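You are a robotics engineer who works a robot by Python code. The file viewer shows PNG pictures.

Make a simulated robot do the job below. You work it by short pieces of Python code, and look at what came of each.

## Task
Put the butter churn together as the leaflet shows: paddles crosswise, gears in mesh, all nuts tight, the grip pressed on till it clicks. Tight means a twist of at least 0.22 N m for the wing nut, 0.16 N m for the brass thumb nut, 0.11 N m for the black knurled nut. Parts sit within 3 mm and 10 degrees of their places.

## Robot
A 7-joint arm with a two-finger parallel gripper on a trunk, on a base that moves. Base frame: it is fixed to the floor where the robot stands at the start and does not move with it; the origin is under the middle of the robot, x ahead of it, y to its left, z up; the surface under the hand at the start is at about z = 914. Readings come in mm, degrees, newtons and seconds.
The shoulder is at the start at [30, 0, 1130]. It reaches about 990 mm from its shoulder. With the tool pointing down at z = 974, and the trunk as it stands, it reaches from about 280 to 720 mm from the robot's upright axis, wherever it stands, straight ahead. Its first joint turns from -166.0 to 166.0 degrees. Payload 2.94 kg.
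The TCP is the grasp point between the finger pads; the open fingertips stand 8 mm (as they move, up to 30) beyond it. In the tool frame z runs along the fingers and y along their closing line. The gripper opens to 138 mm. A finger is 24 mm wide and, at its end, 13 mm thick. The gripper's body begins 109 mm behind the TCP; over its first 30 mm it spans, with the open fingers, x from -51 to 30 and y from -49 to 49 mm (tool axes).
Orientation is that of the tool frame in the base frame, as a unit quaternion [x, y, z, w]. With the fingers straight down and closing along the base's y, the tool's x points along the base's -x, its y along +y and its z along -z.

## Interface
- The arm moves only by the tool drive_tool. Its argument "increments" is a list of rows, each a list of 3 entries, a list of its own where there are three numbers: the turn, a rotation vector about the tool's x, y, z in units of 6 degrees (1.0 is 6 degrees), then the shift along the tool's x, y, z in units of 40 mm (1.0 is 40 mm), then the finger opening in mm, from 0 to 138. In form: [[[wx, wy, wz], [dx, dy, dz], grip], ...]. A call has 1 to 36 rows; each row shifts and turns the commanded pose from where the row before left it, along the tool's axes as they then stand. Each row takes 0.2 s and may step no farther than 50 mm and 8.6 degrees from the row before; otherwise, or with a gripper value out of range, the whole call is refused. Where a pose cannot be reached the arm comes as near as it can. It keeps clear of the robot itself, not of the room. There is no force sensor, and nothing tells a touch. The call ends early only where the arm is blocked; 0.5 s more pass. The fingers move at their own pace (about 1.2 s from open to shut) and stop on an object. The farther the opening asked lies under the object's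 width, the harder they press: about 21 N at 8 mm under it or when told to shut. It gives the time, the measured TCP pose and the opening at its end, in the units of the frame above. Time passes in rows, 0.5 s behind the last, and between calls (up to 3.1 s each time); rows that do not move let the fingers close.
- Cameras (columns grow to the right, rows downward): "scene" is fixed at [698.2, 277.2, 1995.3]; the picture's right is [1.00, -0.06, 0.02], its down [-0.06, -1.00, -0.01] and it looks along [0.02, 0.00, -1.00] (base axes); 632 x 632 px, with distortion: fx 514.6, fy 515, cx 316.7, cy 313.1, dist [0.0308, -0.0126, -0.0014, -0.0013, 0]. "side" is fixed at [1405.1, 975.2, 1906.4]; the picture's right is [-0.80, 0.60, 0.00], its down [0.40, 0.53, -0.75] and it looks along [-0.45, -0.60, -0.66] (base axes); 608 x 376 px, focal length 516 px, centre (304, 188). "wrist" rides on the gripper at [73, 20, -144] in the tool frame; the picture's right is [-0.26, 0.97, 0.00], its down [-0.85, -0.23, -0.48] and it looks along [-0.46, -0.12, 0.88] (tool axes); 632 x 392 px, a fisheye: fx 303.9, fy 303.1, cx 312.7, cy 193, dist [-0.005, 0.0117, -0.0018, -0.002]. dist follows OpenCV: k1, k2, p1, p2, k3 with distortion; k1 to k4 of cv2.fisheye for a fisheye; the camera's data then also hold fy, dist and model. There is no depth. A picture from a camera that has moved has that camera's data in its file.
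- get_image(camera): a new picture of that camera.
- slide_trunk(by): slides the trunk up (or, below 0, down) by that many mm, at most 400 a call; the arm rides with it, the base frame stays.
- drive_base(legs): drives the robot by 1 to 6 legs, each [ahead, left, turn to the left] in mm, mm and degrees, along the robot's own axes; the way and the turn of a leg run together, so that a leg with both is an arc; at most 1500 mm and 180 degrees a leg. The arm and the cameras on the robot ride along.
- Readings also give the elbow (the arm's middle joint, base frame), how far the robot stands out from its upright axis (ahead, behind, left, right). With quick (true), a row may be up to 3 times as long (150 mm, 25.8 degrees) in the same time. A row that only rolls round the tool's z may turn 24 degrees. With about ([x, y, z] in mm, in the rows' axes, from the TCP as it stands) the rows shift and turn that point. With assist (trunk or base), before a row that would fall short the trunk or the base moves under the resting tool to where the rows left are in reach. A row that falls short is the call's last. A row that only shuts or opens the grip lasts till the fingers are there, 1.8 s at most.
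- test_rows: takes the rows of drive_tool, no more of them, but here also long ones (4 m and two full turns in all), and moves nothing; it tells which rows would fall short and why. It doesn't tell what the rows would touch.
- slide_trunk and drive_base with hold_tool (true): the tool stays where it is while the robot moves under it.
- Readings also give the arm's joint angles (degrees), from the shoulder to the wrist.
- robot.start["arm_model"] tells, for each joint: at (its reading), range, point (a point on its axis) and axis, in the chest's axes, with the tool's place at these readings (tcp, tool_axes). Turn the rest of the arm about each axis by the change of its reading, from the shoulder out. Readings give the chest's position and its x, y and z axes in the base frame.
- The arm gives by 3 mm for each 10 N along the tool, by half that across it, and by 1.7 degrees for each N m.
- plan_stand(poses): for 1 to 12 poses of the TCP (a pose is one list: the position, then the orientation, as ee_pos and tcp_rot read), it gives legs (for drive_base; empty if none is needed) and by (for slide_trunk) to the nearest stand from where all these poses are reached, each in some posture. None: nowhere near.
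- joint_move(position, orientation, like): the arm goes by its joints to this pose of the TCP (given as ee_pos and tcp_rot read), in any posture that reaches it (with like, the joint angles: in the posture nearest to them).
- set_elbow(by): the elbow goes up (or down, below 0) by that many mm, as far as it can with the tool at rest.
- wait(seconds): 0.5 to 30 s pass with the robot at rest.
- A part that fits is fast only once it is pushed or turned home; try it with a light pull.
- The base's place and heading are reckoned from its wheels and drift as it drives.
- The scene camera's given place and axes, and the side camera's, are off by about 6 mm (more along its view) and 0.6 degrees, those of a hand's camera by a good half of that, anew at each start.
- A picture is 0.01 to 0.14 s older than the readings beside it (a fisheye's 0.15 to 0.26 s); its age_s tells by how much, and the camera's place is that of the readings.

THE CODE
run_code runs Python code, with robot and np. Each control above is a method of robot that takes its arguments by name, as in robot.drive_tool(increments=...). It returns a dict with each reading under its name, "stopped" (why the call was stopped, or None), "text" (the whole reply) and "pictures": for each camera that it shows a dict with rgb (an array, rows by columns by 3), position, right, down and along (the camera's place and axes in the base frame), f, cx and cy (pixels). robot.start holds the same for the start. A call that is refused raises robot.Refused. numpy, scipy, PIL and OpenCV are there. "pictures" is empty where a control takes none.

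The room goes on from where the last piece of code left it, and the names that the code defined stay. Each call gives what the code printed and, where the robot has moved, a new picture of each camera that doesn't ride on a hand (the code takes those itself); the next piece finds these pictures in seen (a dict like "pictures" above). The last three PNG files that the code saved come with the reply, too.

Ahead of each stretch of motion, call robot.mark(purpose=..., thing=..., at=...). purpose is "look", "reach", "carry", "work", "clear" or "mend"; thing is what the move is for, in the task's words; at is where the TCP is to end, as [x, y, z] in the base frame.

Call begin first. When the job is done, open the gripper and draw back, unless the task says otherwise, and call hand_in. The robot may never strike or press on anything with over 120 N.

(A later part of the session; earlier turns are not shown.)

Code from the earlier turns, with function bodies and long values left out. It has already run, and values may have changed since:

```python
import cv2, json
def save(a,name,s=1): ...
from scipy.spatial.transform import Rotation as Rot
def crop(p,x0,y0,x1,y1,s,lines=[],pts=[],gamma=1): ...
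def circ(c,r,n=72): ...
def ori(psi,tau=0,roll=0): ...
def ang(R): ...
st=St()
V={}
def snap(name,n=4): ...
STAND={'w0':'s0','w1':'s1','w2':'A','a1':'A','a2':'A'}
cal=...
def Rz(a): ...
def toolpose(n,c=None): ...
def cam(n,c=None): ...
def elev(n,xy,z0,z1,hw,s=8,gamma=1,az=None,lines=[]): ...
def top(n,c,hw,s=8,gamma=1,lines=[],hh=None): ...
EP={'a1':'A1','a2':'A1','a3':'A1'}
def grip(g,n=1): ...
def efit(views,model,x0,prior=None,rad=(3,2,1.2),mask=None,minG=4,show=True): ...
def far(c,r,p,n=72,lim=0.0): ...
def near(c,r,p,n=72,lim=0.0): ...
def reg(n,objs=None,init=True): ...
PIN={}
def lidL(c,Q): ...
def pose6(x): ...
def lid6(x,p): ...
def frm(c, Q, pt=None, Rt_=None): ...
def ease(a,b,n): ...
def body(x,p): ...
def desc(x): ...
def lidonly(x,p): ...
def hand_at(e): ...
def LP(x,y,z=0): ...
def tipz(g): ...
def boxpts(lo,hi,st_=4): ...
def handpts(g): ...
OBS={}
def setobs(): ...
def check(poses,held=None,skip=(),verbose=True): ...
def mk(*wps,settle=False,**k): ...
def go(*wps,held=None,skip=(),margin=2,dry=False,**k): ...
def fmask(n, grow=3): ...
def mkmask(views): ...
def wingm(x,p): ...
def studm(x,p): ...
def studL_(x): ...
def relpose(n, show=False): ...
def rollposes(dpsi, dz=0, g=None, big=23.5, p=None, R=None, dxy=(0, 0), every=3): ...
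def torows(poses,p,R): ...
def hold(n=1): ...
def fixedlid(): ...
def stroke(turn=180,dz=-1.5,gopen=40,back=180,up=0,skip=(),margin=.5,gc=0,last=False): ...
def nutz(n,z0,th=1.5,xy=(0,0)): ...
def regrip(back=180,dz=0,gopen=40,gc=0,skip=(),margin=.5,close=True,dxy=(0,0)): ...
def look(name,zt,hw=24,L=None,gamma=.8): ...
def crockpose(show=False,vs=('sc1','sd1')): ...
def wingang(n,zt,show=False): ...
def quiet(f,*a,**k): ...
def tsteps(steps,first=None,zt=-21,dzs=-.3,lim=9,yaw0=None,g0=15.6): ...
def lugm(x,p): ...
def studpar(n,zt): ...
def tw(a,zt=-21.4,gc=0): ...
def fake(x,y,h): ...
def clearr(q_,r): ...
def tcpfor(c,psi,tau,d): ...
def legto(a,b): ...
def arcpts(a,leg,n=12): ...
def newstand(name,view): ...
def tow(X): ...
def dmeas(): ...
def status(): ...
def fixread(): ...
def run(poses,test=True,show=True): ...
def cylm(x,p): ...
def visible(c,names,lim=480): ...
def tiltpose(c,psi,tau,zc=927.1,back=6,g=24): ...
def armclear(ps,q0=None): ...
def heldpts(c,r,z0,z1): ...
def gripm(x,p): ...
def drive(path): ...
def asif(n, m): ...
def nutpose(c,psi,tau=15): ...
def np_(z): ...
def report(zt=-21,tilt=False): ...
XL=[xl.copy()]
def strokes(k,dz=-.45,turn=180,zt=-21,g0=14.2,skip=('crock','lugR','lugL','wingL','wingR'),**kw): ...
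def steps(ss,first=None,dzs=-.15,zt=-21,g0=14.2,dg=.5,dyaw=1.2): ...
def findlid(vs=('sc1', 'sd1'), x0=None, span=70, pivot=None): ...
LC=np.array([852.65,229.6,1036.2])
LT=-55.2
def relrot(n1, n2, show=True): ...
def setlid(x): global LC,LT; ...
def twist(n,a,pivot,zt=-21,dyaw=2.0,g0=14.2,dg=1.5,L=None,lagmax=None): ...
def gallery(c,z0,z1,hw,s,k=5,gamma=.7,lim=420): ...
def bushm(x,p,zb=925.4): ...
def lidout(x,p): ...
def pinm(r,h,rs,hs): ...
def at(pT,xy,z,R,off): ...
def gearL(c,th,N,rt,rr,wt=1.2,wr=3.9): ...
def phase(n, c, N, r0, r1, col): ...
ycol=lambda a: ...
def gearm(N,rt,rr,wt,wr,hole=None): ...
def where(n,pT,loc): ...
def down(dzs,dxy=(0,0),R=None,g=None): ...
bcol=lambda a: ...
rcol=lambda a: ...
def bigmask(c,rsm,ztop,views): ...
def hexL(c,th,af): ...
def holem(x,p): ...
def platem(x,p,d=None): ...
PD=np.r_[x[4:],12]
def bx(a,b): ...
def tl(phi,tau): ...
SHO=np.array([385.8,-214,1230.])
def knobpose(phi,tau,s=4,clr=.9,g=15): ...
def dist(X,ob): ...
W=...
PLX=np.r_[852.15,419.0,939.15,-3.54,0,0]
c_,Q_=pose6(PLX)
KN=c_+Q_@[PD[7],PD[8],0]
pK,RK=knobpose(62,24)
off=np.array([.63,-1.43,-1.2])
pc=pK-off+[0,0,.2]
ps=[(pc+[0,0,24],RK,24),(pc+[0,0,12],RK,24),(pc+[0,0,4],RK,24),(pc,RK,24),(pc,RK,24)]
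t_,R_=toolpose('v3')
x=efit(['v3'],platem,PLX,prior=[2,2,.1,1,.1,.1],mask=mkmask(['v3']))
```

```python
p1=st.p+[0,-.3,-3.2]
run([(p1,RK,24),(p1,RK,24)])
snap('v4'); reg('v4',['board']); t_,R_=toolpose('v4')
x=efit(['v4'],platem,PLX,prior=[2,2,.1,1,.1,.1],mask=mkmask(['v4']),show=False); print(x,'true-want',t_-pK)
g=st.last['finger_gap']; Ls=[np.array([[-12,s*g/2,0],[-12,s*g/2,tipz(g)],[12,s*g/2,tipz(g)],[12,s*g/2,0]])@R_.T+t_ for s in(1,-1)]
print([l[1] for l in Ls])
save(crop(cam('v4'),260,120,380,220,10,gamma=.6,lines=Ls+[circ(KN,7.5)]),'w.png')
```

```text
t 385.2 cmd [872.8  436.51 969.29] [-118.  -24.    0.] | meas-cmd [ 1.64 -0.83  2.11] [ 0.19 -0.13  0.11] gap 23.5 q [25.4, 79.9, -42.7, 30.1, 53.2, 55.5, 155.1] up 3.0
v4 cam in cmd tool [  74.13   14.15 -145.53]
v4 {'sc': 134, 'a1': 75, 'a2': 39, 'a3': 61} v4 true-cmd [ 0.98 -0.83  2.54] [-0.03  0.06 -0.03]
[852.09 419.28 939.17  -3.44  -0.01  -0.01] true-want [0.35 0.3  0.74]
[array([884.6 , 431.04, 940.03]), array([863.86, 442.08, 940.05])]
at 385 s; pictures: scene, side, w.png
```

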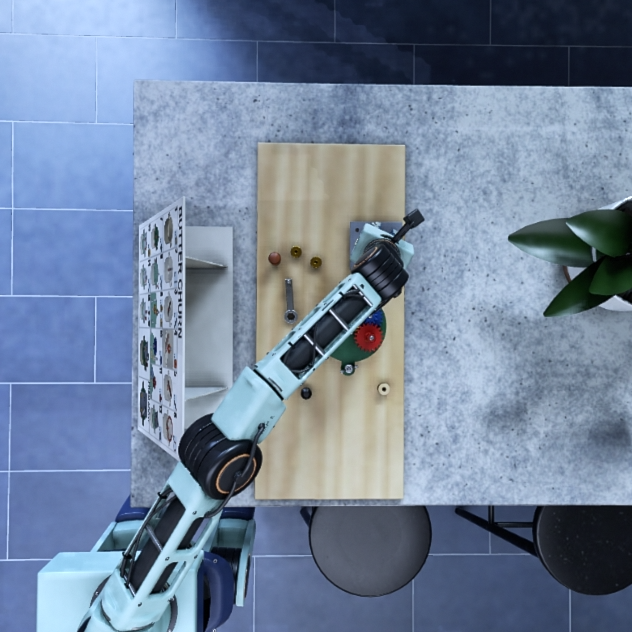

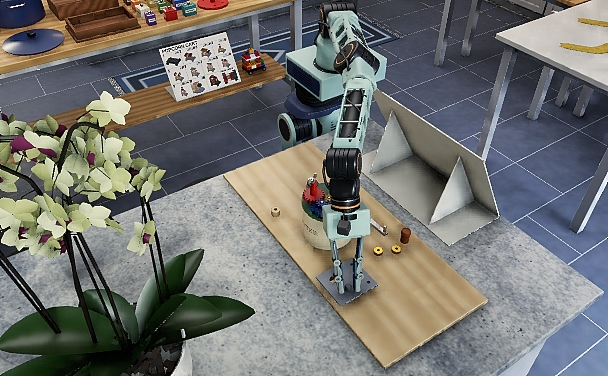

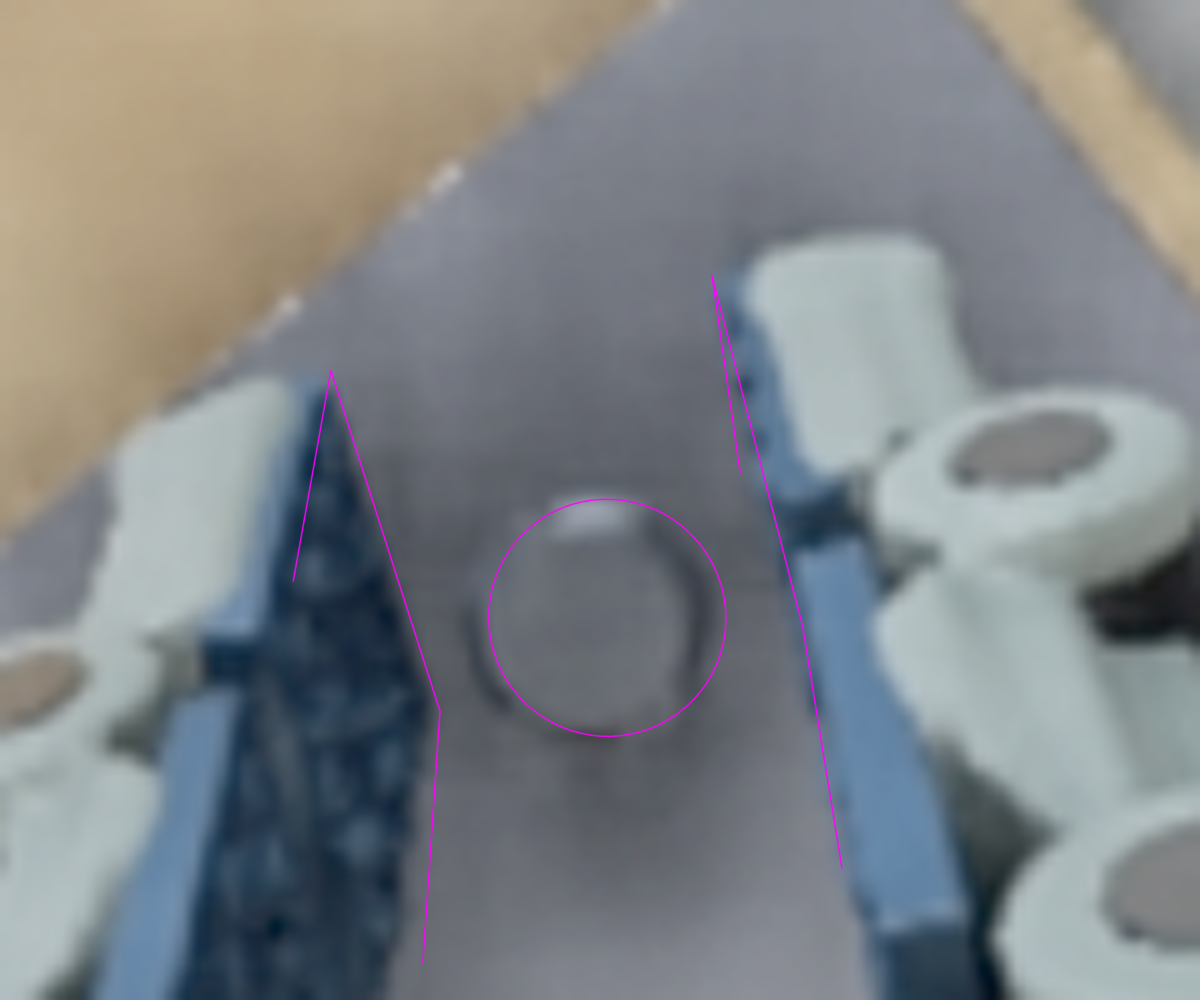

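```python
p1=st.p+[0,0,-.8]
run([(p1,RK,24),(p1,RK,0)],test=False)
robot.mark(purpose='carry',thing='cover plate',at=frm(c_,Q_,pK,RK)(LC+[0,0,31],Rz(LT))[0].round(1).tolist())
ps=[(p1+[0,0,5],RK,0),(p1+[1,3,16],RK,0),(p1+[3,7,30],RK,0),(p1+[3,8,34],RK,0),(p1+[3,8,34],RK,0)]
print([int(np.linalg.norm(p_-272*R_[:,2]-SHO)) for p_,R_,g in ps])
ps=[(p1+[0,0,5],RK,0),(p1+[0,0,16],RK,0),(p1+[0,0,30],RK,0),(p1+[0,0,34],RK,0),(p1+[0,0,34],RK,0)]
run(ps)
snap('v5'); reg('v5',['board']); t_,R_=toolpose('v5'); t4,R4=toolpose('v4')
x=efit(['v5'],platem,PLX+np.r_[t_-t4+[0,0,.8],0,0,0],prior=[2,2,1,2,5,5],mask=mkmask(['v5'])); print(x)
fixedlid(); c1,Q1=pose6(x)
def plL(c,Q): return [l@Q.T+c for l in [np.array([[PD[0],PD[2],0],[PD[1],PD[2],0],[PD[1],PD[3],0],[PD[0],PD[3],0],[PD[0],PD[2],0.]]),circ([-30,32,0],4),circ([-30,-32,0],4),circ([*PIN['tall'],0],10.2)]]
save(np.hstack([crop(cam('v5'),200,90,460,340,3,gamma=.8,lines=plL(c1,Q1)),crop(cam('sd1'),310,235,385,310,10,gamma=.8,lines=plL(c1,Q1))]),'w.png')
```

```text
t 386.3 cmd [872.8  436.51 968.49] [-118.  -24.    0.] | meas-cmd [ 0.74 -1.03  1.71] [-0.15 -0.17 -0.09] gap 14.5 q [25.4, 80.0, -42.8, 29.9, 53.0, 55.6, 155.5] up 3.0
[703, 706, 711, 711, 711]
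t 387.5 cmd [ 872.8   436.51 1002.49] [-118.  -24.    0.] | meas-cmd [ 0.54 -0.13 -2.29] [-0.24 -0.23 -0.11] gap 14.5 q [25.3, 77.5, -43.1, 30.0, 51.9, 58.1, 156.1] up 3.0
v5 cam in cmd tool [  72.11   12.73 -141.73]
v5 {'sc': 175, 'a1': 84, 'a2': 52, 'a3': 75} v5 true-cmd [ 1.19 -1.53 -2.09] [-0.26 -0.11 -0.05]
  v0 c0 n9 med 0.03 mad 0.16;  v0 c1 n16 med 0.02 mad 0.19;  v0 c2 n18 med 0.04 mad 0.16;  v0 c3 n5 med -0.04 mad 0.18;  v0 c5 n20 med 0.17 mad 0.19;  v0 c9 n1 med -0.26 mad 0.26;
fit [852.98 417.99 968.05  -2.91   1.25  -0.95] +- [0.09 0.07 0.14 0.05 0.38 0.26]
[852.98 417.99 968.05  -2.91   1.25  -0.95]
scene noise 1.1209399007400251
side noise 1.0825679673824005
at 388 s; pictures: scene, side, w.png
```

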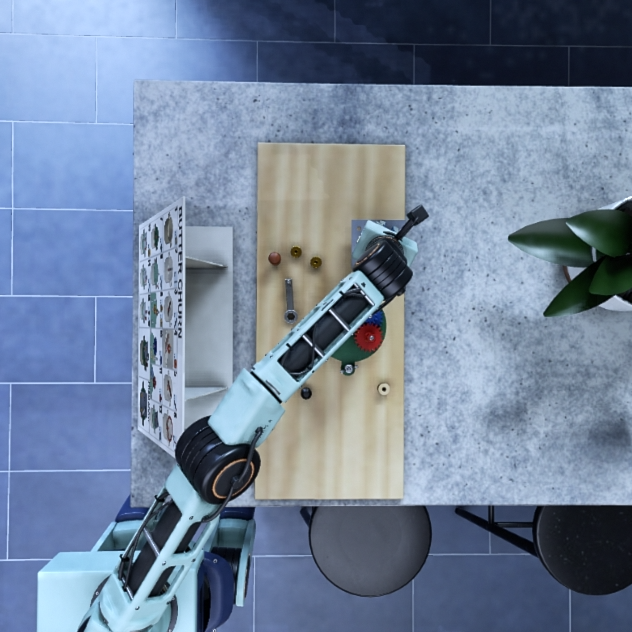

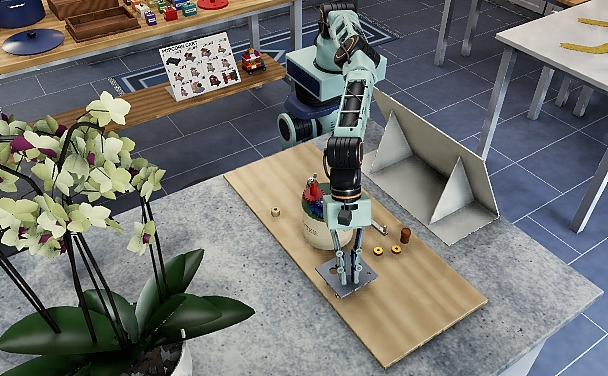

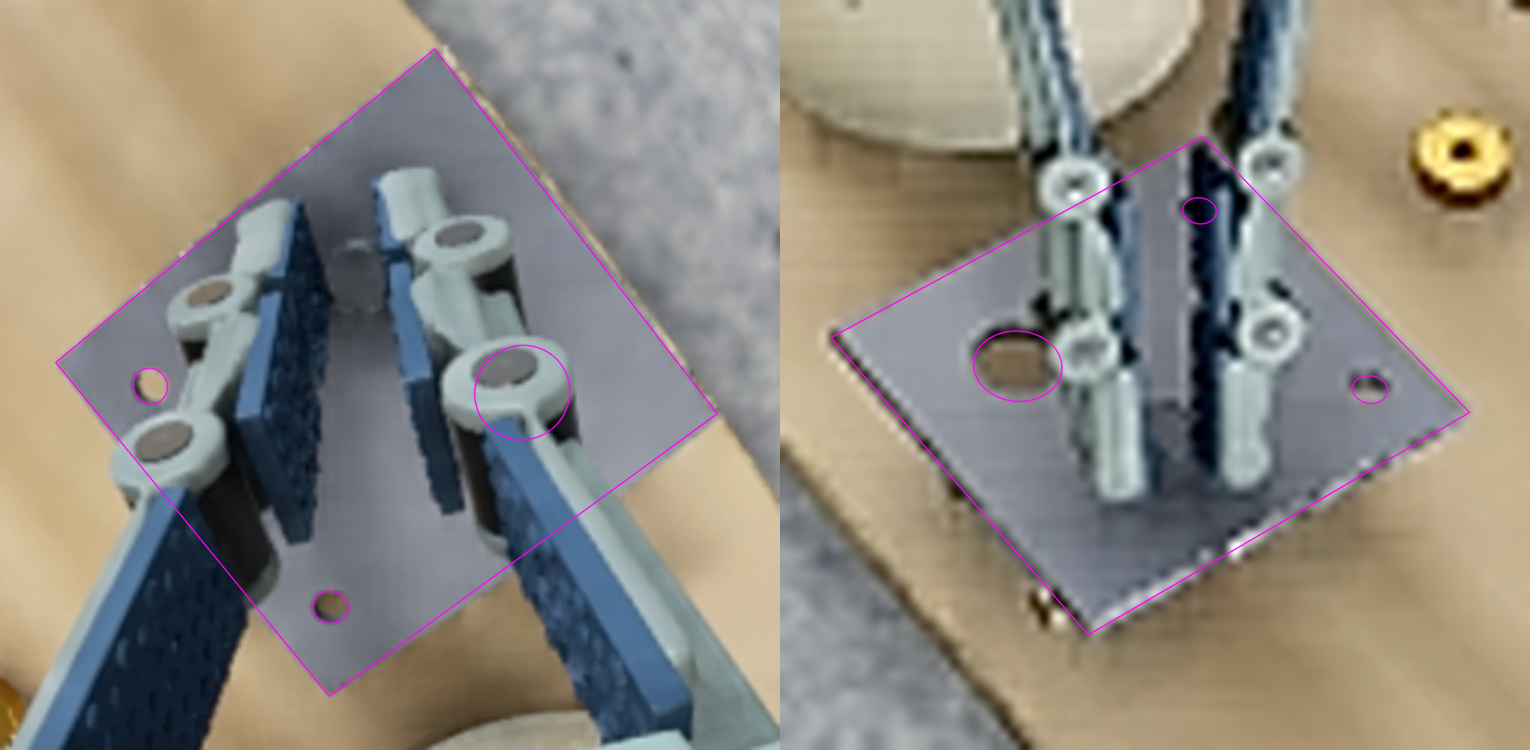

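```python
snap('v5b'); STAND['v5b']=st.stand; EP['v5b']=st.ep; V['v5b'].update({k:V['v5'][k] for k in('position','right','down','along')}); cal['d']['v5b']=cal['d']['v5'].copy()
def platem2(x,p):
    o=platem(x,p); return o[:6]
def pmask(n):
    m=fmask(n,0)
    a=V[n]['rgb'].astype(int)
    def f(vi,uv):
        u=np.clip(np.round(uv).astype(int),0,[631,391]); near_hole=(np.linalg.norm(uv-[250,218],axis=1)<9)|(np.linalg.norm(uv-[310,292],axis=1)<9)
        return (~m[u[:,1],u[:,0]])|near_hole
    return f
for n in('v5','v5b'):
    print(efit([n],platem2,[853,418,968,-3,0,0],prior=[2,2,1,2,5,5],mask=pmask(n)))
print(efit(['v4'],platem2,PLX,prior=[2,2,1,2,5,5],mask=mkmask(['v4'])))
xl1=np.array([790.53,258.81,1036.53,-6.16,0,0])
ims=[]
for xx in (XL[0],xl1):
    c2,Q2=pose6(xx); ims.append(crop(cam('v1'),130,150,520,392,3,gamma=.7,lines=lidL(c2,Q2)))
save(np.vstack(ims),'w.png')
```

```text
v5b cam in cmd tool [  72.11   12.73 -141.73]
  v0 c0 n9 med 0.07 mad 0.18;  v0 c1 n16 med 0.03 mad 0.15;  v0 c2 n24 med 0.06 mad 0.22;  v0 c3 n7 med -0.10 mad 0.11;  v0 c4 n17 med 0.17 mad 0.24;  v0 c5 n20 med 0.20 mad 0.20;
fit [852.93 417.96 968.1   -2.94   1.22  -0.76] +- [0.07 0.05 0.12 0.05 0.36 0.19]
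[852.93 417.96 968.1   -2.94   1.22  -0.76]
  v0 c0 n9 med 0.09 mad 0.18;  v0 c1 n17 med 0.05 mad 0.17;  v0 c2 n24 med 0.06 mad 0.20;  v0 c3 n6 med -0.12 mad 0.13;  v0 c4 n17 med 0.16 mad 0.27;  v0 c5 n20 med 0.17 mad 0.17;
fit [852.93 417.97 968.04  -2.93   1.27  -0.74] +- [0.07 0.05 0.12 0.05 0.36 0.19]
[852.93 417.97 968.04  -2.93   1.27  -0.74]
  v0 c0 n10 med -0.03 mad 0.13;  v0 c1 n11 med -0.05 mad 0.17;  v0 c2 n15 med -0.07 mad 0.38;  v0 c3 n5 med -0.03 mad 0.03;  v0 c5 n21 med 0.09 mad 0.21;
fit [852.28 419.37 938.88  -3.39   0.52  -0.53] +- [0.1  0.08 0.16 0.06 0.45 0.32]
[852.28 419.37 938.88  -3.39   0.52  -0.53]
at 388 s; pictures: w.png
```

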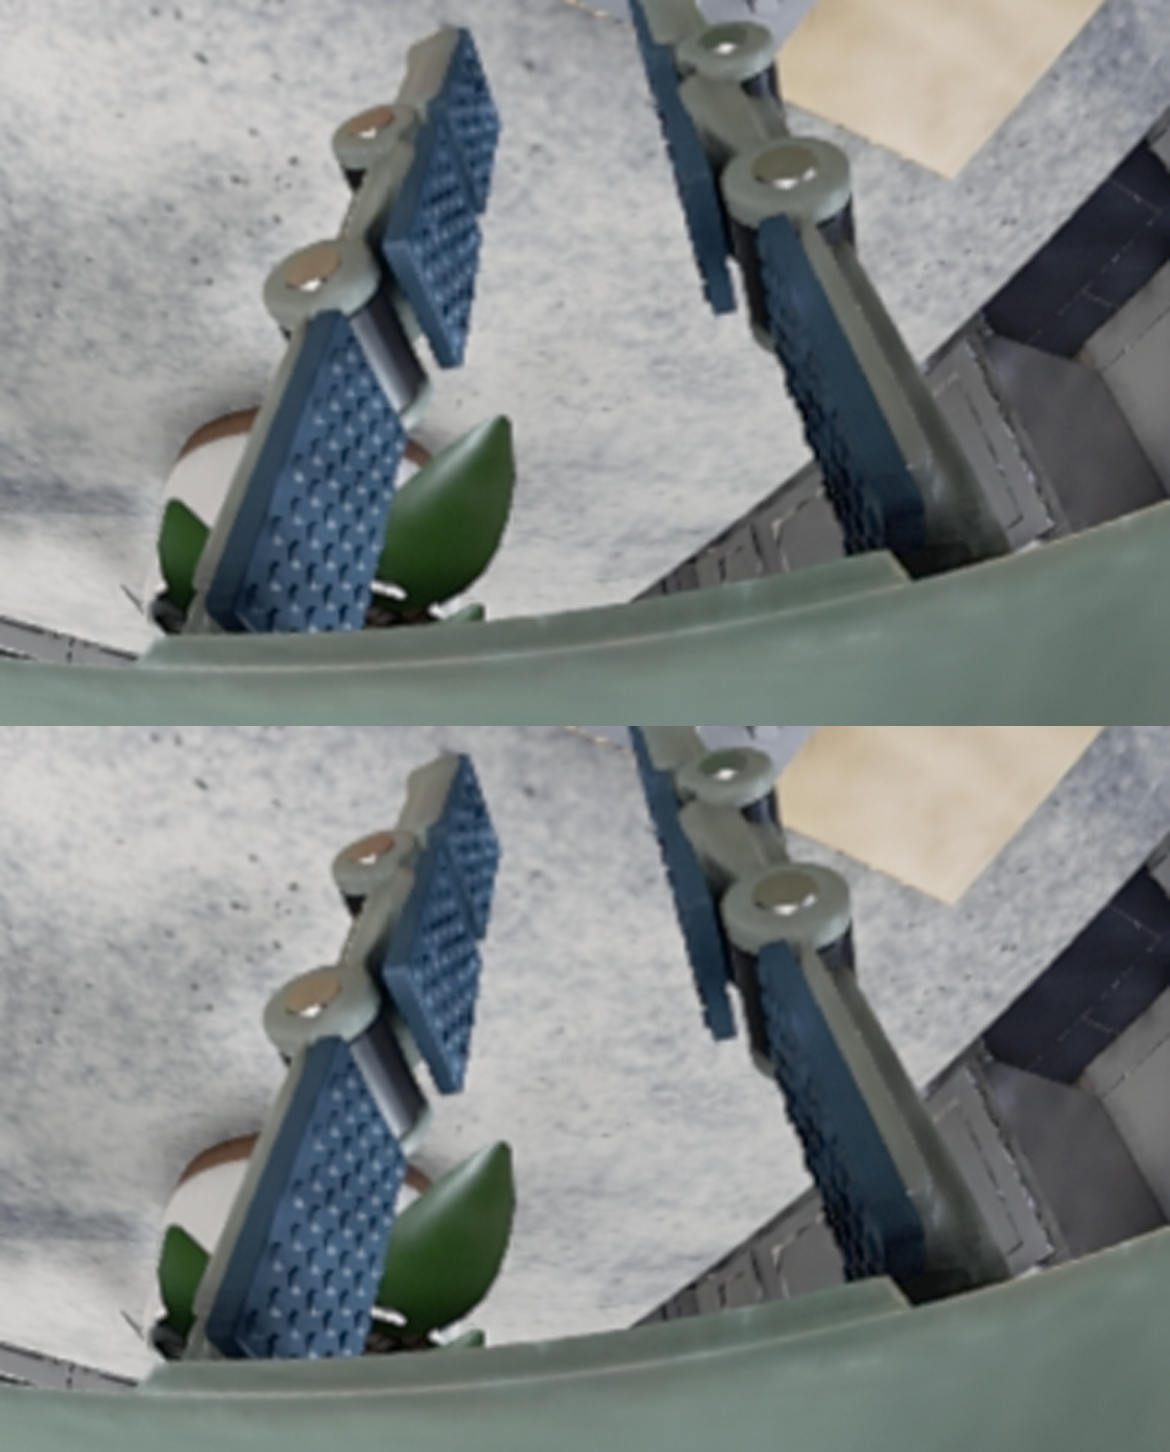

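```python
ims=[]
for xx in (XL[0],xl1):
    c2,Q2=pose6(xx); ims.append(crop(cam('v1'),220,0,450,130,6,gamma=.7,lines=lidL(c2,Q2)))
save(np.vstack(ims),'w.png')
for n in ['t3','t4','t6','u3','u4','u5','u6','u7','v1']:
    print(n,efit([n],lid6,XL[0],prior=[2,2,.2,1,.05,.05],mask=mkmask([n]),show=False)[:4])
print('fixed',efit(['sc1','sd1'],lid6,XL[0],prior=[2,2,.2,1,.05,.05],show=False)[:4])
```

```text
t3 [ 790.18  258.16 1036.92   -6.54]
t4 [ 790.08  258.2  1036.77   -6.81]
t6 [ 790.01  258.19 1036.79   -6.82]
u3 [ 790.33  258.07 1036.67   -6.49]
u4 [ 790.21  258.11 1036.59   -6.38]
u5 [ 790.22  258.18 1036.5    -6.35]
u6 [ 790.06  258.07 1036.39   -6.43]
u7 [ 790.1   258.2  1036.39   -6.27]
v1 [ 790.53  258.81 1036.53   -6.16]
fixed [ 790.53  258.09 1036.43   -7.27]
at 388 s; pictures: w.png
```

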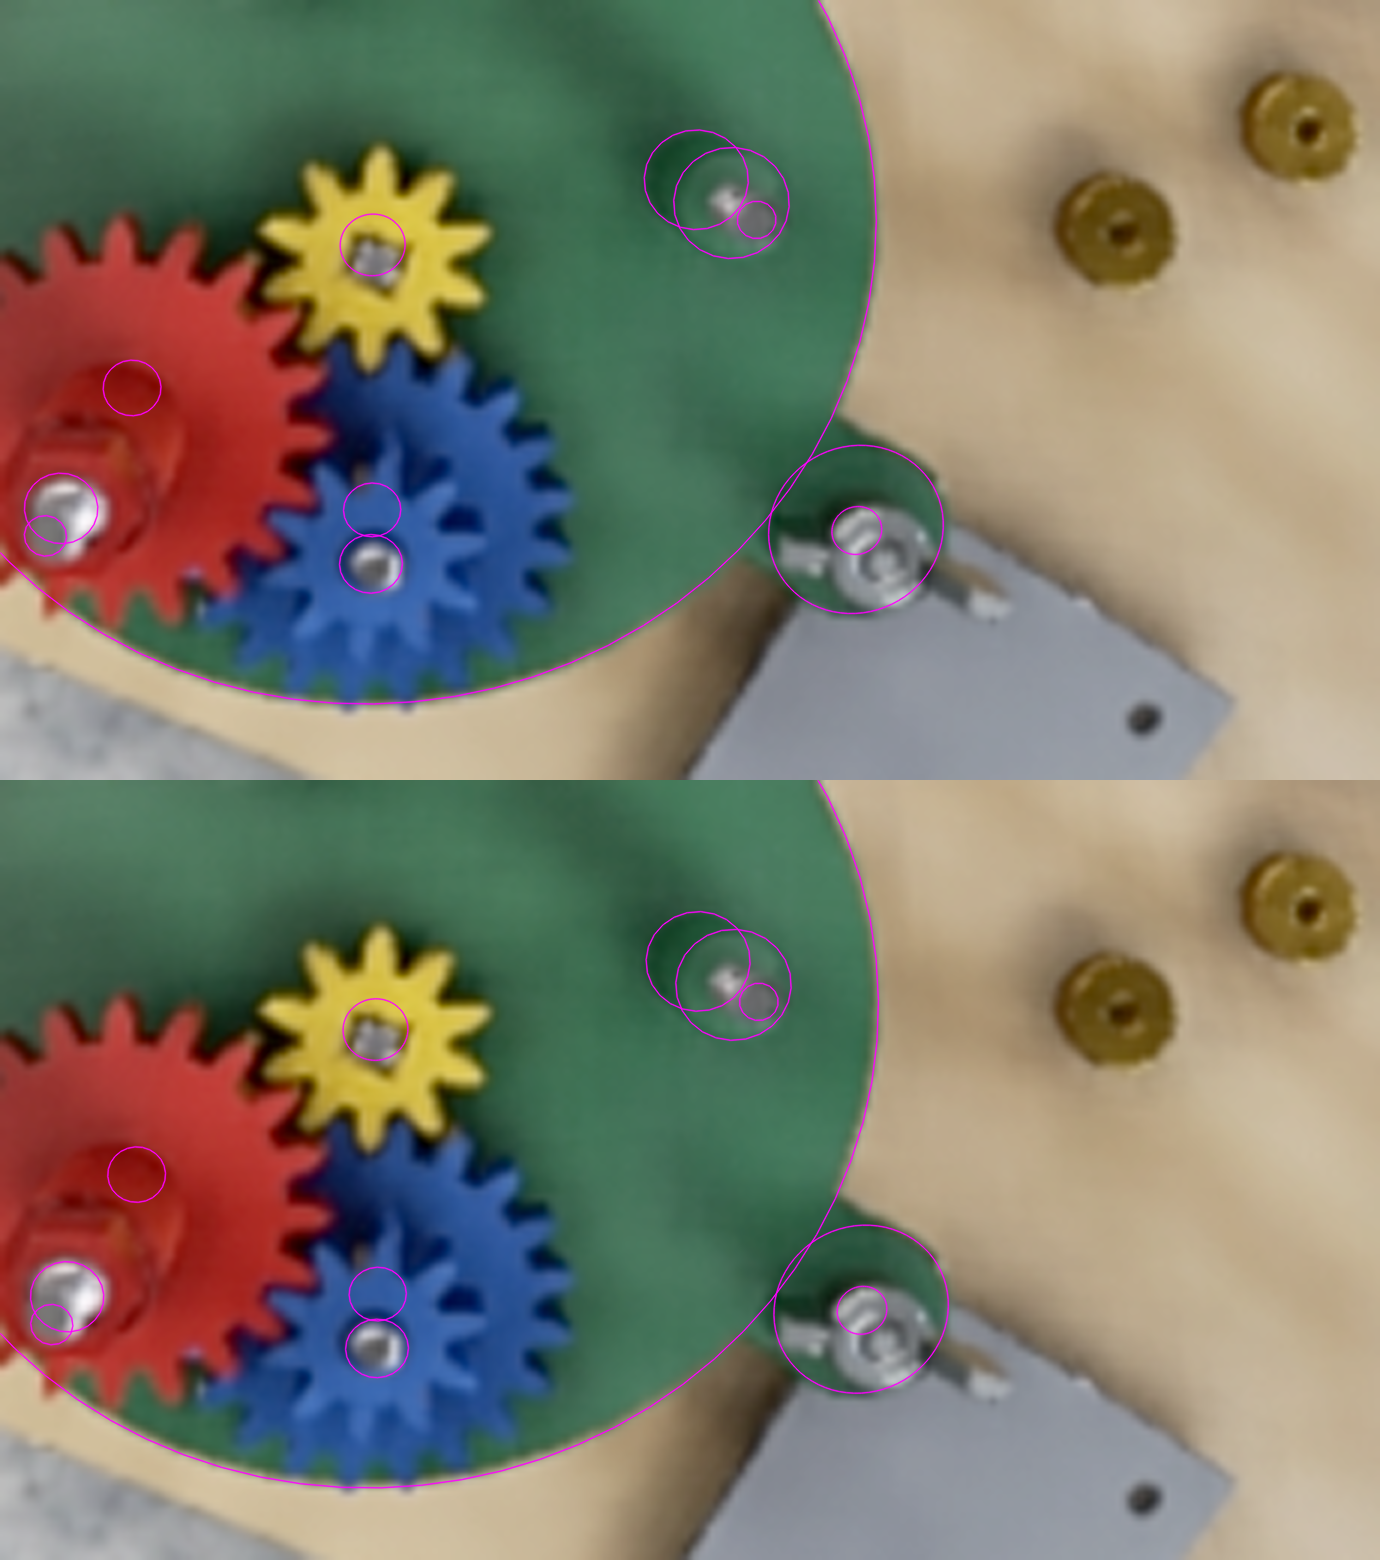

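```python
setlid([790.2,258.35,1036.5,-6.4,0,0])
xp_=efit(['v5'],platem2,[853,418,968,-3,.6,-.3],prior=[2,2,1,2,.1,.1],mask=pmask('v5'),show=False); print(xp_)
t_,R_=toolpose('v5'); c1,Q1=pose6(xp_); plT=R_.T@(c1-t_); plQ=R_.T@Q1
RP=Rz(LT)@plQ.T; print(ang(RP))
for k_ in('plate','knob','pc1','pc2','pc3'): OBS.pop(k_,None)
u_,v_=np.meshgrid(np.linspace(PD[0],PD[1],23),np.linspace(-50,50,21)); Xp=np.c_[u_.ravel(),v_.ravel(),np.full(u_.size,-4.5)]
Xp=Xp[np.hypot(*(Xp[:,:2]-PIN['tall']).T)>10]; HP=Xp@plQ.T+plT
off=np.array([.3,-1.1,0.])
pC=at(plT,LC,1119,RP,off); pD=at(plT,LC,1103,RP,off); print(pC)
W=[([871,432,1100],ori(-118,-26.5),0),([848,380,1142],ori(-119.5,-25),0),(pC+[4,14,2],RP,0),(pC,RP,0,14),(pD,RP,0,9)]
ps=mk(*W,settle=True,v=34); print([int(np.linalg.norm(p_-272*R_[:,2]-SHO)) for p_,R_,g in ps]); armclear(ps)
go(*W,settle=True,v=34,held=HP,skip=('board',))
snap('v6'); reg('v6',['board']); t_,R_=toolpose('v6')
xp6=efit(['v6'],platem2,np.r_[t_+R_@plT,Rot.from_matrix(R_@plQ).as_euler('ZYX',degrees=True)],prior=[2,2,1,2,2,2],mask=pmask('v6')); print(xp6,t_+R_@plT,Rot.from_matrix(R_@plQ).as_euler('ZYX',degrees=True))
fixedlid(); c1,Q1=pose6(xp6)
save(np.hstack([crop(cam('v6'),200,90,460,340,3,gamma=.8,lines=lidL(LC,Rz(LT))),crop(cam('sd1'),290,150,365,225,10,gamma=.8)]),'w.png')
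```

```text
[853.75 417.86 969.83  -3.38   0.59  -0.25]
[-120.78  -24.29    0.72]
[ 810.69  275.39 1149.85]
[701, 699, 697, 687, 669, 647, 619, 591, 571, 562, 559, 558, 558, 558]
arm axis to leaflet 114.0 max reach 702 end q [  8.  39. -48.  88.  49.  47. 136.]
clearance: hexon 2.6@13, tall 6.1@11, wingL 7.9@4, sleeve 11.9@13, lugL 18.5@3, pstudL 19.0@13 of 14
t 390.4 cmd [ 810.69  275.39 1133.85] [-120.78  -24.29    0.72] | meas-cmd [ 1.15 -0.68 -1.05] [-0.4   0.21 -0.27] gap 14.5 q [6.9, 40.4, -49.9, 87.9, 50.0, 48.1, 135.7] up 3.0
v6 cam in cmd tool [  74.06   12.67 -143.67]
v6 {'sc': 241, 'a1': 138, 'a2': 101, 'a3': 65} v6 true-cmd [ 0.57 -2.16 -0.79] [-0.19  0.16 -0.29]
  v0 c0 n9 med 0.06 mad 0.17;  v0 c1 n24 med -0.05 mad 0.08;  v0 c2 n23 med 0.05 mad 0.15;  v0 c3 n6 med -0.10 mad 0.13;  v0 c4 n21 med 0.05 mad 0.20;  v0 c5 n19 med 0.06 mad 0.19;
fit [ 789.63  257.49 1100.96   -6.3     0.41   -0.97] +- [0.07 0.05 0.11 0.04 0.35 0.17]
[ 789.63  257.49 1100.96   -6.3     0.41   -0.97] [ 790.31  257.29 1102.33] [-6.69  0.14 -0.21]
scene noise 1.1186927520864303
side noise 1.083798678127765
at 390 s; pictures: scene, side, w.png
```

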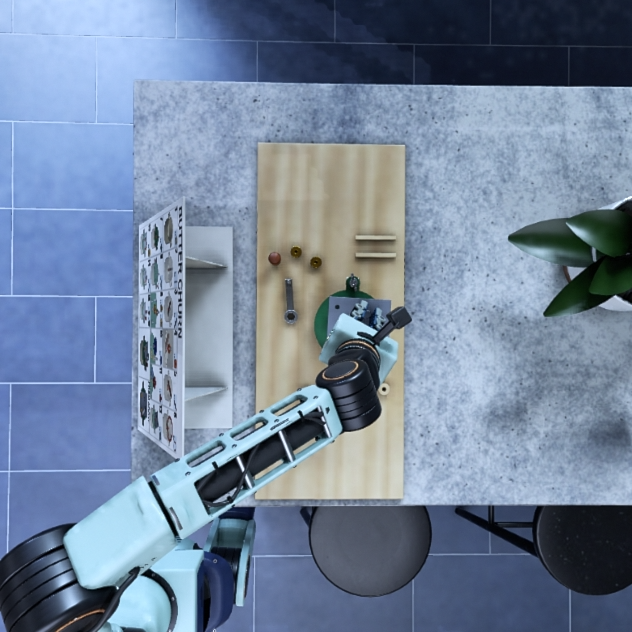

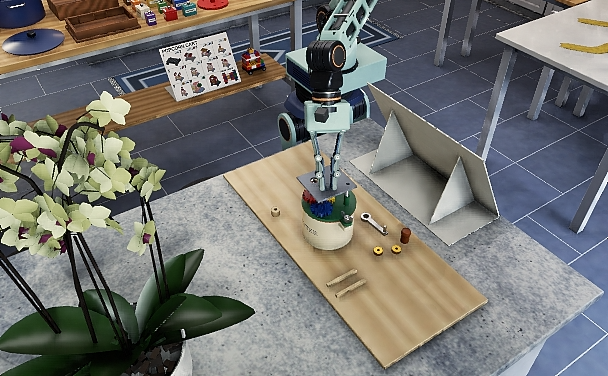

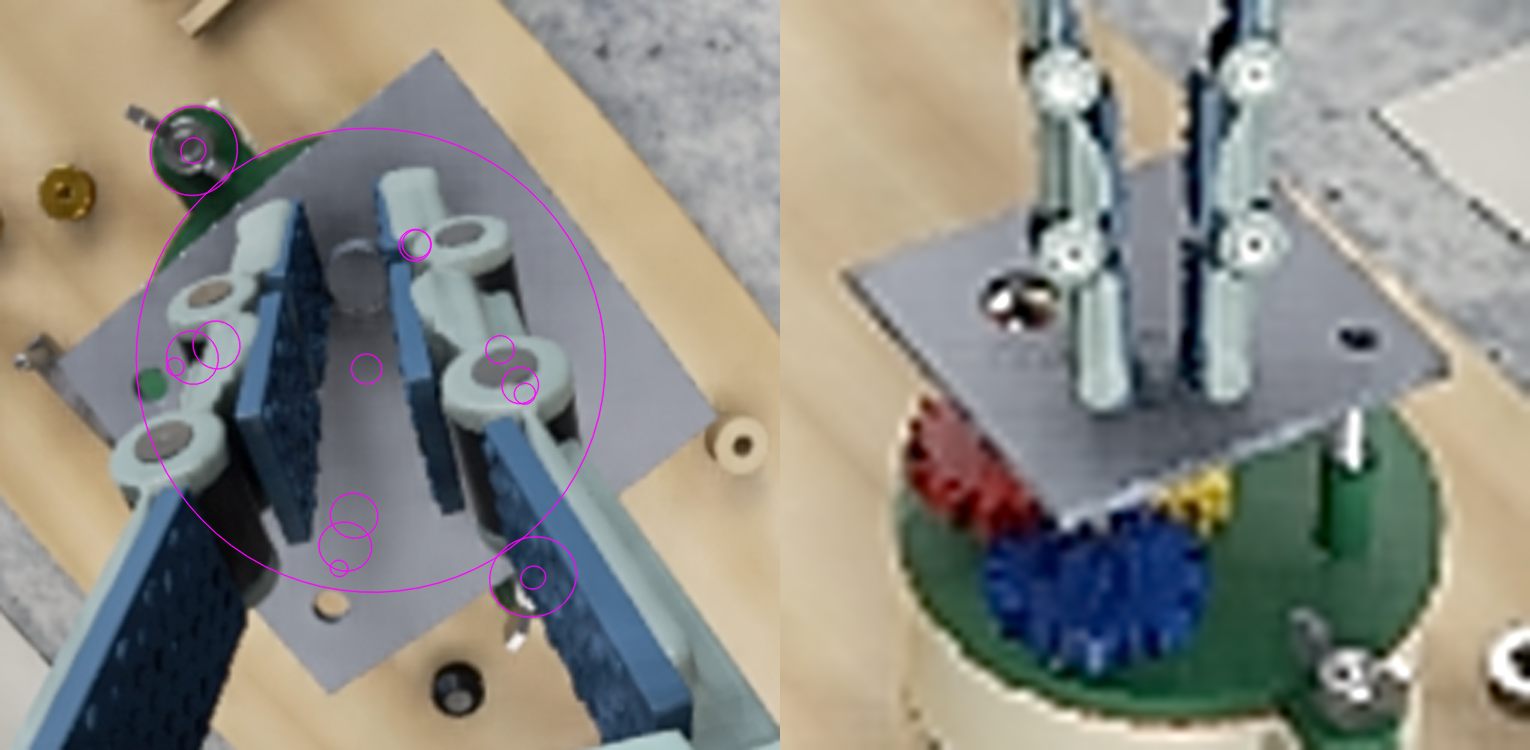

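```python
down([4,9,14,16.5],dxy=(.15,.95))
def plpose(n):
    snap(n); reg(n,['board']); t_,R_=toolpose(n); x0=np.r_[t_+R_@plT,Rot.from_matrix(R_@plQ).as_euler('ZYX',degrees=True)]
    x=efit([n],platem2,x0,prior=[2,2,1,2,2,2],mask=pmask(n),show=False); print('rigid',x0,'free',x); return x0,x
xa_,xb_=plpose('v7'); fixedlid()
SL_=[circ(LP(-30,s*32,43),2.5) for s in(1,-1)]
save(np.hstack([crop(cam('v7'),235,203,265,233,16,gamma=.8,lines=SL_),crop(cam('v7'),296,277,326,307,16,gamma=.8,lines=SL_),crop(cam('sd1'),290,160,370,220,8,gamma=.8)]),'w.png')
```

```text
t 391.5 cmd [ 810.84  276.34 1117.35] [-120.78  -24.29    0.72] | meas-cmd [ 0.2   1.06 -1.15] [-0.4   0.21 -0.27] gap 14.5 q [7.6, 41.5, -48.6, 88.6, 51.4, 46.4, 134.5] up 3.0
v7 cam in cmd tool [  73.91   13.31 -141.09]
v7 {'sc': 228, 'a1': 133, 'a2': 95, 'a3': 62} v7 true-cmd [ 0.51 -1.37  0.52] [-0.15  0.17 -0.26]
rigid [ 790.4   259.04 1087.13   -6.66    0.15   -0.17] free [ 789.77  259.19 1085.65   -6.21    0.7    -0.73]
scene noise 1.1201960400812467
side noise 1.0840304417827116
at 392 s; pictures: scene, side, w.png
```

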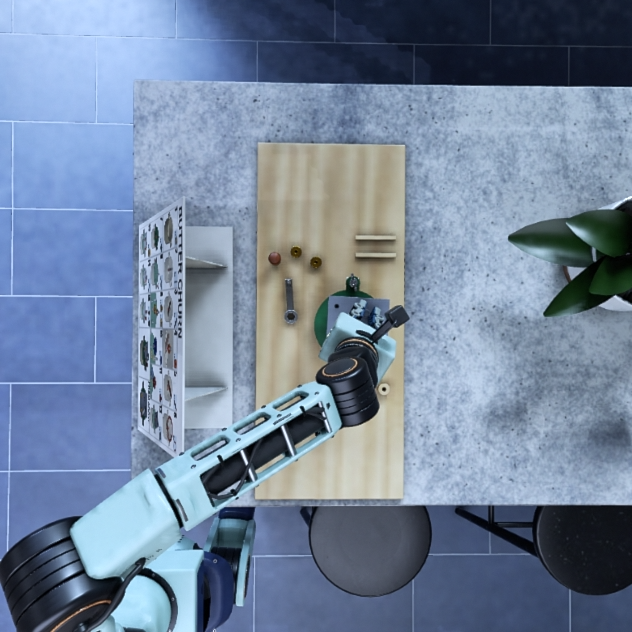

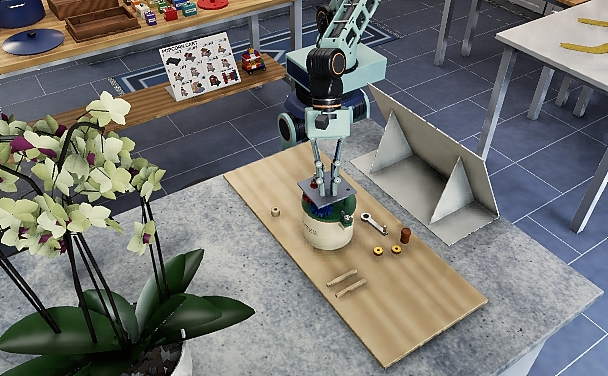

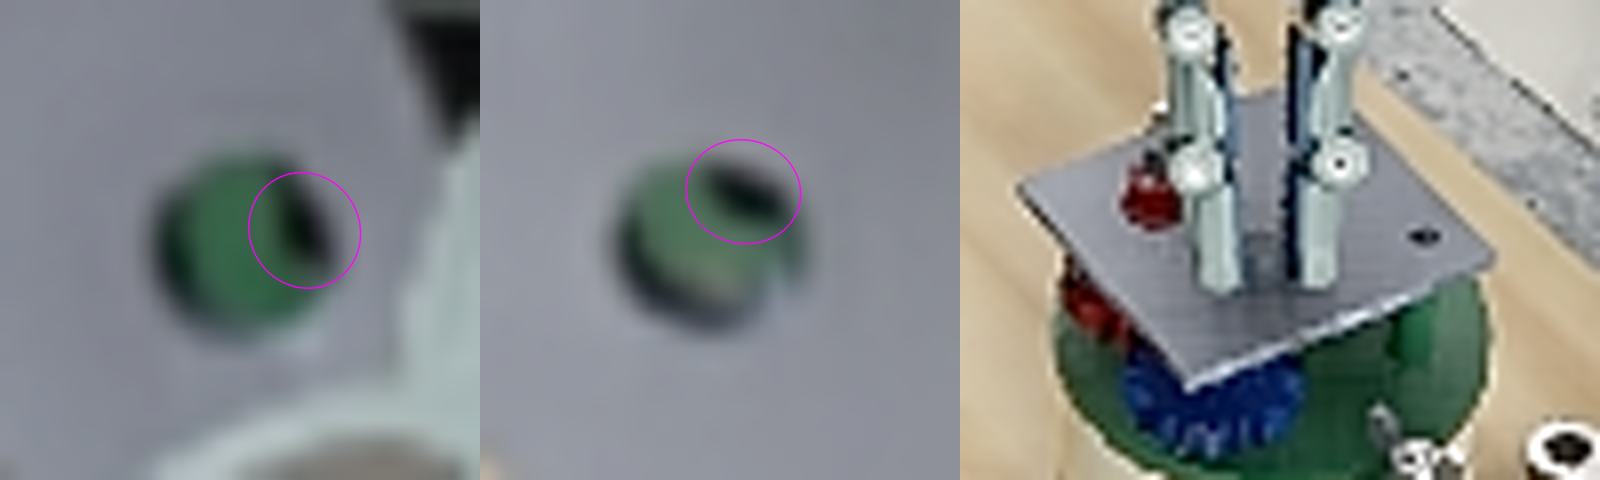

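```python
down([2.5,5.5,8.5,11],dxy=(.1,-.6))
xa_,xb_=plpose('v8'); fixedlid()
save(np.hstack([crop(cam('v8'),235,203,265,233,16,gamma=.8,lines=SL_),crop(cam('v8'),296,277,326,307,16,gamma=.8,lines=SL_),crop(cam('sd1'),290,160,370,220,8,gamma=.8)]),'w.png')
```

```text
t 392.6 cmd [ 810.94  275.74 1106.35] [-120.78  -24.29    0.72] | meas-cmd [ 0.9   0.27 -1.75] [-0.4   0.21 -0.27] gap 14.5 q [8.0, 42.0, -47.8, 89.5, 52.3, 45.0, 133.4] up 3.0
v8 cam in cmd tool [  71.8    12.34 -142.39]
v8 {'sc': 218, 'a1': 127, 'a2': 92, 'a3': 57} v8 true-cmd [ 0.5  -1.9   0.41] [-0.16  0.18 -0.28]
rigid [ 790.48  257.92 1076.02   -6.68    0.16   -0.18] free [ 789.87  258.01 1074.71   -6.18    0.95   -0.24]
scene noise 1.1199449859030726
side noise 1.0838729583138311
at 393 s; pictures: scene, side, w.png
```

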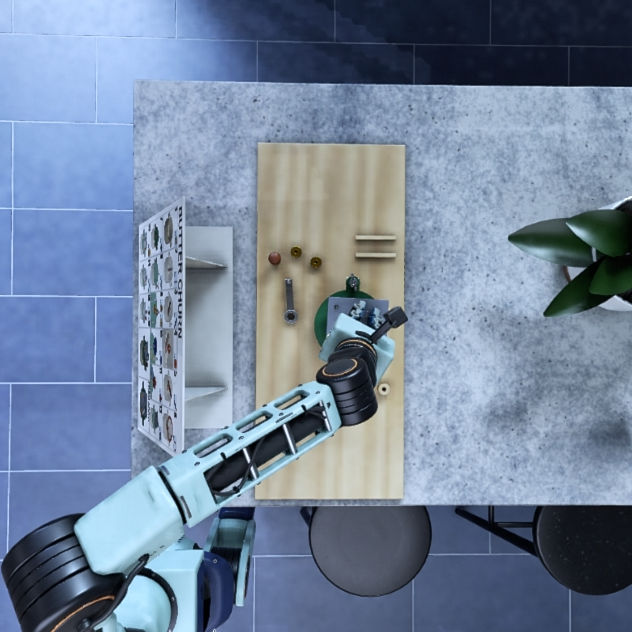

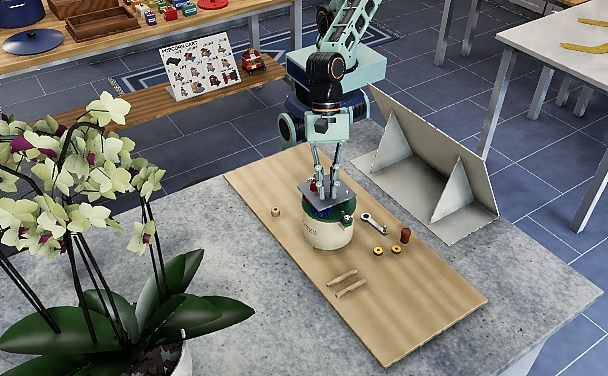

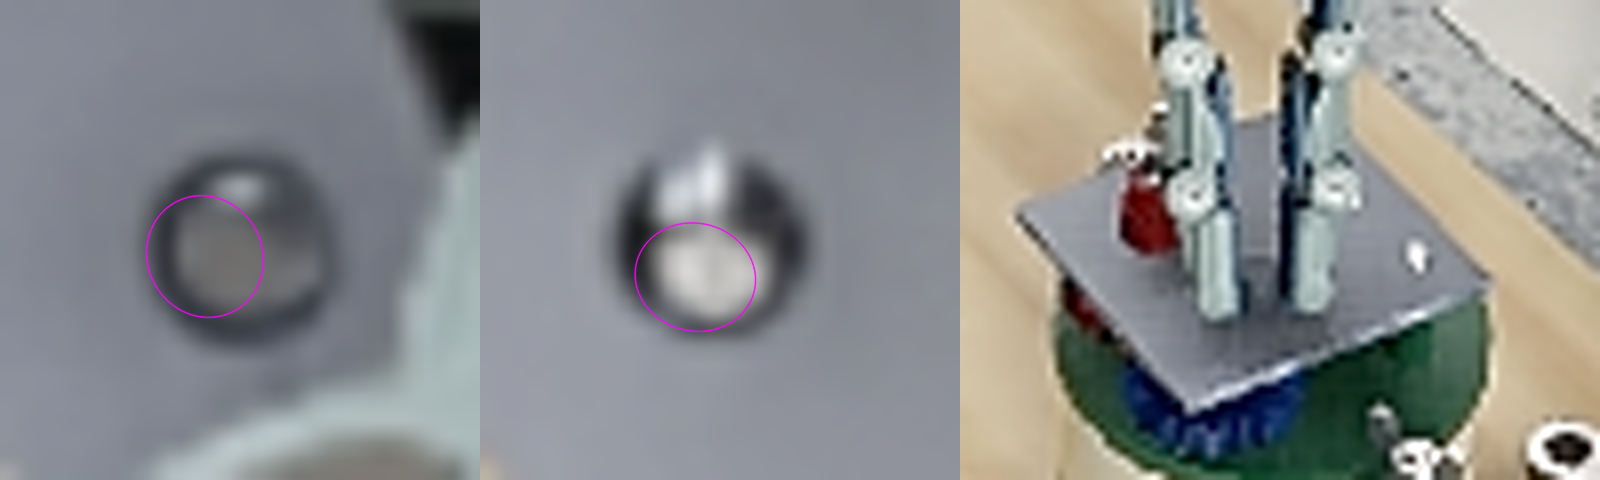

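```python
down([3.5,6.5,8.3,9.3],dxy=(0,.15))
xa_,xb_=plpose('v9'); fixedlid()
save(np.hstack([crop(cam('v9'),200,90,460,340,3,gamma=.8,lines=SL_),crop(cam('sd1'),290,155,365,230,10,gamma=.8)]),'w.png')
```

```text
t 393.7 cmd [ 810.94  275.89 1097.05] [-120.78  -24.29    0.72] | meas-cmd [1.   0.02 1.35] [ 0.15  0.65 -0.23] gap 14.5 q [8.9, 42.4, -46.9, 89.5, 53.2, 44.7, 132.5] up 3.0
v9 cam in cmd tool [  73.89   14.16 -145.7 ]
v9 {'sc': 208, 'a1': 122, 'a2': 88, 'a3': 55} v9 true-cmd [ 0.85 -1.69  2.42] [ 0.13  0.62 -0.23]
rigid [ 790.6   258.42 1068.81   -6.63    0.63    0.06] free [ 790.15  258.68 1067.27   -6.09    1.83   -0.42]
scene noise 1.1189606542005386
side noise 1.0832736579777875
at 394 s; pictures: scene, side, w.png
```

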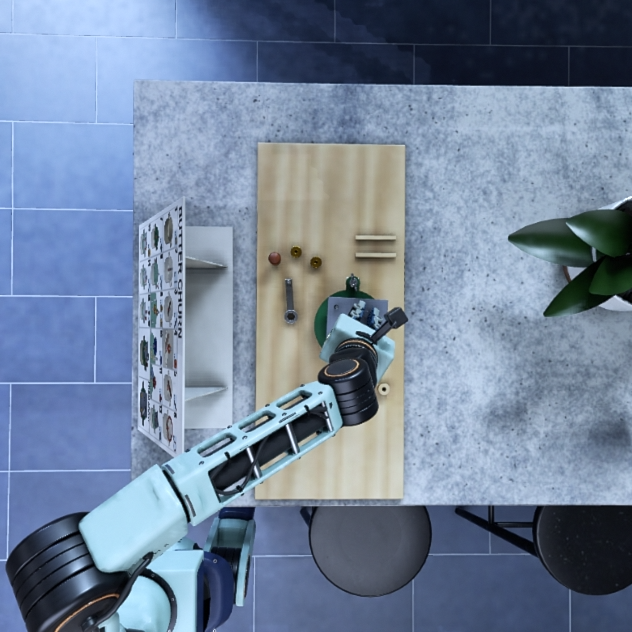

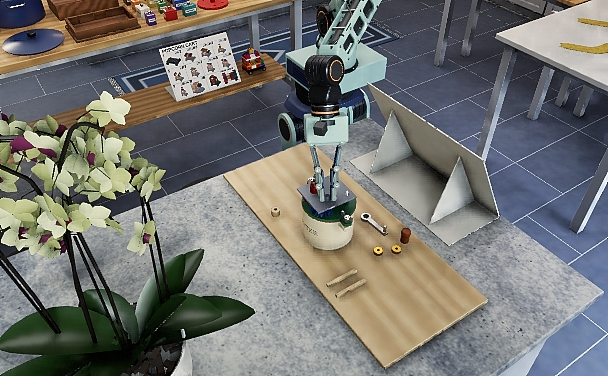

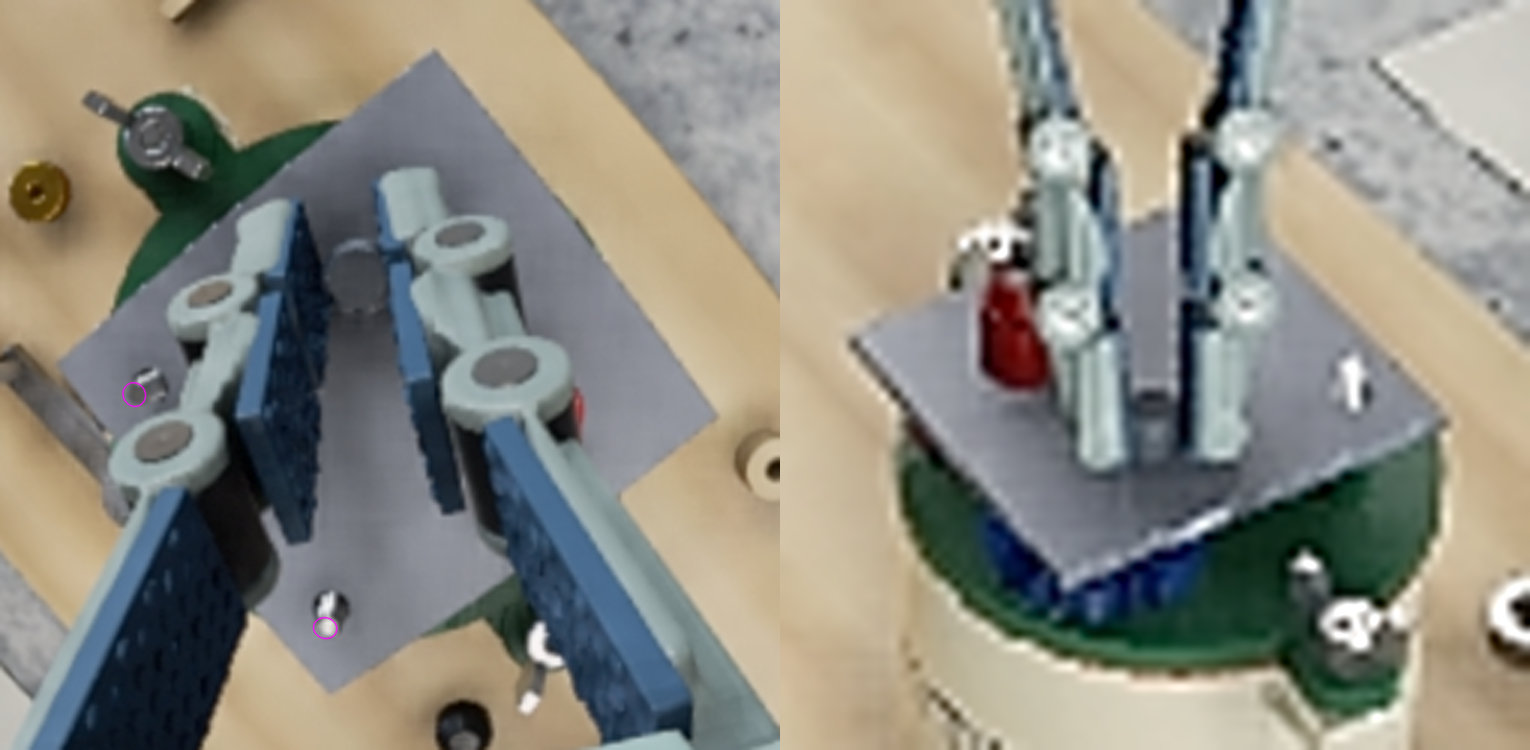

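```python
def nutm(x,p): 
    c=np.array(x[:3]); return [far(c-[0,0,.6],x[3],p,48,.0),circ(c,x[4],20),near([c[0],c[1],925.9],x[3],p,48,.3)]
NB={}
for nm,c0 in(('b2',[737,393,937.4]),('b1',[697,415,937.4])):
    vs=visible(c0,['v1','v2','v3','v6','v7','v8','v9','t3','t4','t6','q7','q8','u3','s3'],480); print(vs)
    x=efit(vs[:7],nutm,c0+[11.5,3.3],prior=[2,2,1,.5,.5],mask=mkmask(vs[:7]),show=False); print(nm,x); NB[nm]=x
    OBS[nm]=(x[0],x[1],11.5,937.5)
vs=visible([737,393,937],['v1','v2','v3','v6','v7','v8','v9','t3','t4','t6','q7','q8','u3','s3'],480)
save(np.vstack([np.hstack([top(n,NB['b2'][:3],20,9,gamma=.7,lines=[circ(NB['b2'][:3],11.5),circ(NB['b2'][:3],3.2)]) for n in vs[:4]]),np.hstack([elev(n,NB['b2'][:2],912,952,20,9,gamma=.7) for n in vs[:4]])]),'w.png')
PZ=LC[2]+31
OBS.update(plateon=(*LP(10,0)[:2],55,PZ),knobon=(*LP(22,22)[:2],7.5,PZ+12),rails=(867,420,50,936))
for i,(a,b) in enumerate([(-30,36),(-30,-36),(50,36),(50,-36)]): OBS['pc%d'%i]=(*LP(a,b)[:2],19.5,PZ)
pN=np.r_[NB['b2'][:2],925.4+2.5+29.4]
p0=st.p+[0,0,2]
sv=st.last; g0=st.g; st.last=dict(sv,finger_gap=22); st.g=22
W=[(p0+[0,2,14],st.R,22),(p0+[-6,14,38],st.R,22),([765,360,1130],tl(60,13)@ori(-85),36),([739,391,1060],tl(60,5)@ori(-48),36),(pN+[0,0,30],ori(-30),36)]
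ps=mk(*W,settle=True); check(ps,skip=('board','knobon','plateon','pc2')); armclear(ps)
print([int(np.linalg.norm(p_-272*R_[:,2]-SHO)) for p_,R_,g in ps],len(ps))
st.last=sv; st.g=g0
```

```text
['q7', 'v9', 'v8', 'v7', 'v1', 'v6', 'u3']
b2 [735.45 392.21 936.5   11.42   2.67]
['q8', 'q7', 'v9', 't6', 'v8', 't4', 'v7', 'v1', 'v6', 't3']
b1 [695.14 415.65 936.29  11.41   2.64]
clearance: pc0 3.8@1, tall 10.0@1, short 10.2@1, hexon 10.4@1, bluehubon 11.6@1, pstudL 12.2@1 of 17
arm axis to leaflet 114.0 max reach 700 end q [ 18.  74. -33.  33.  32.  78.  81.]
[556, 572, 587, 603, 619, 636, 649, 656, 662, 669, 677, 684, 690, 696, 699, 700, 700] 17
at 394 s; pictures: w.png
```

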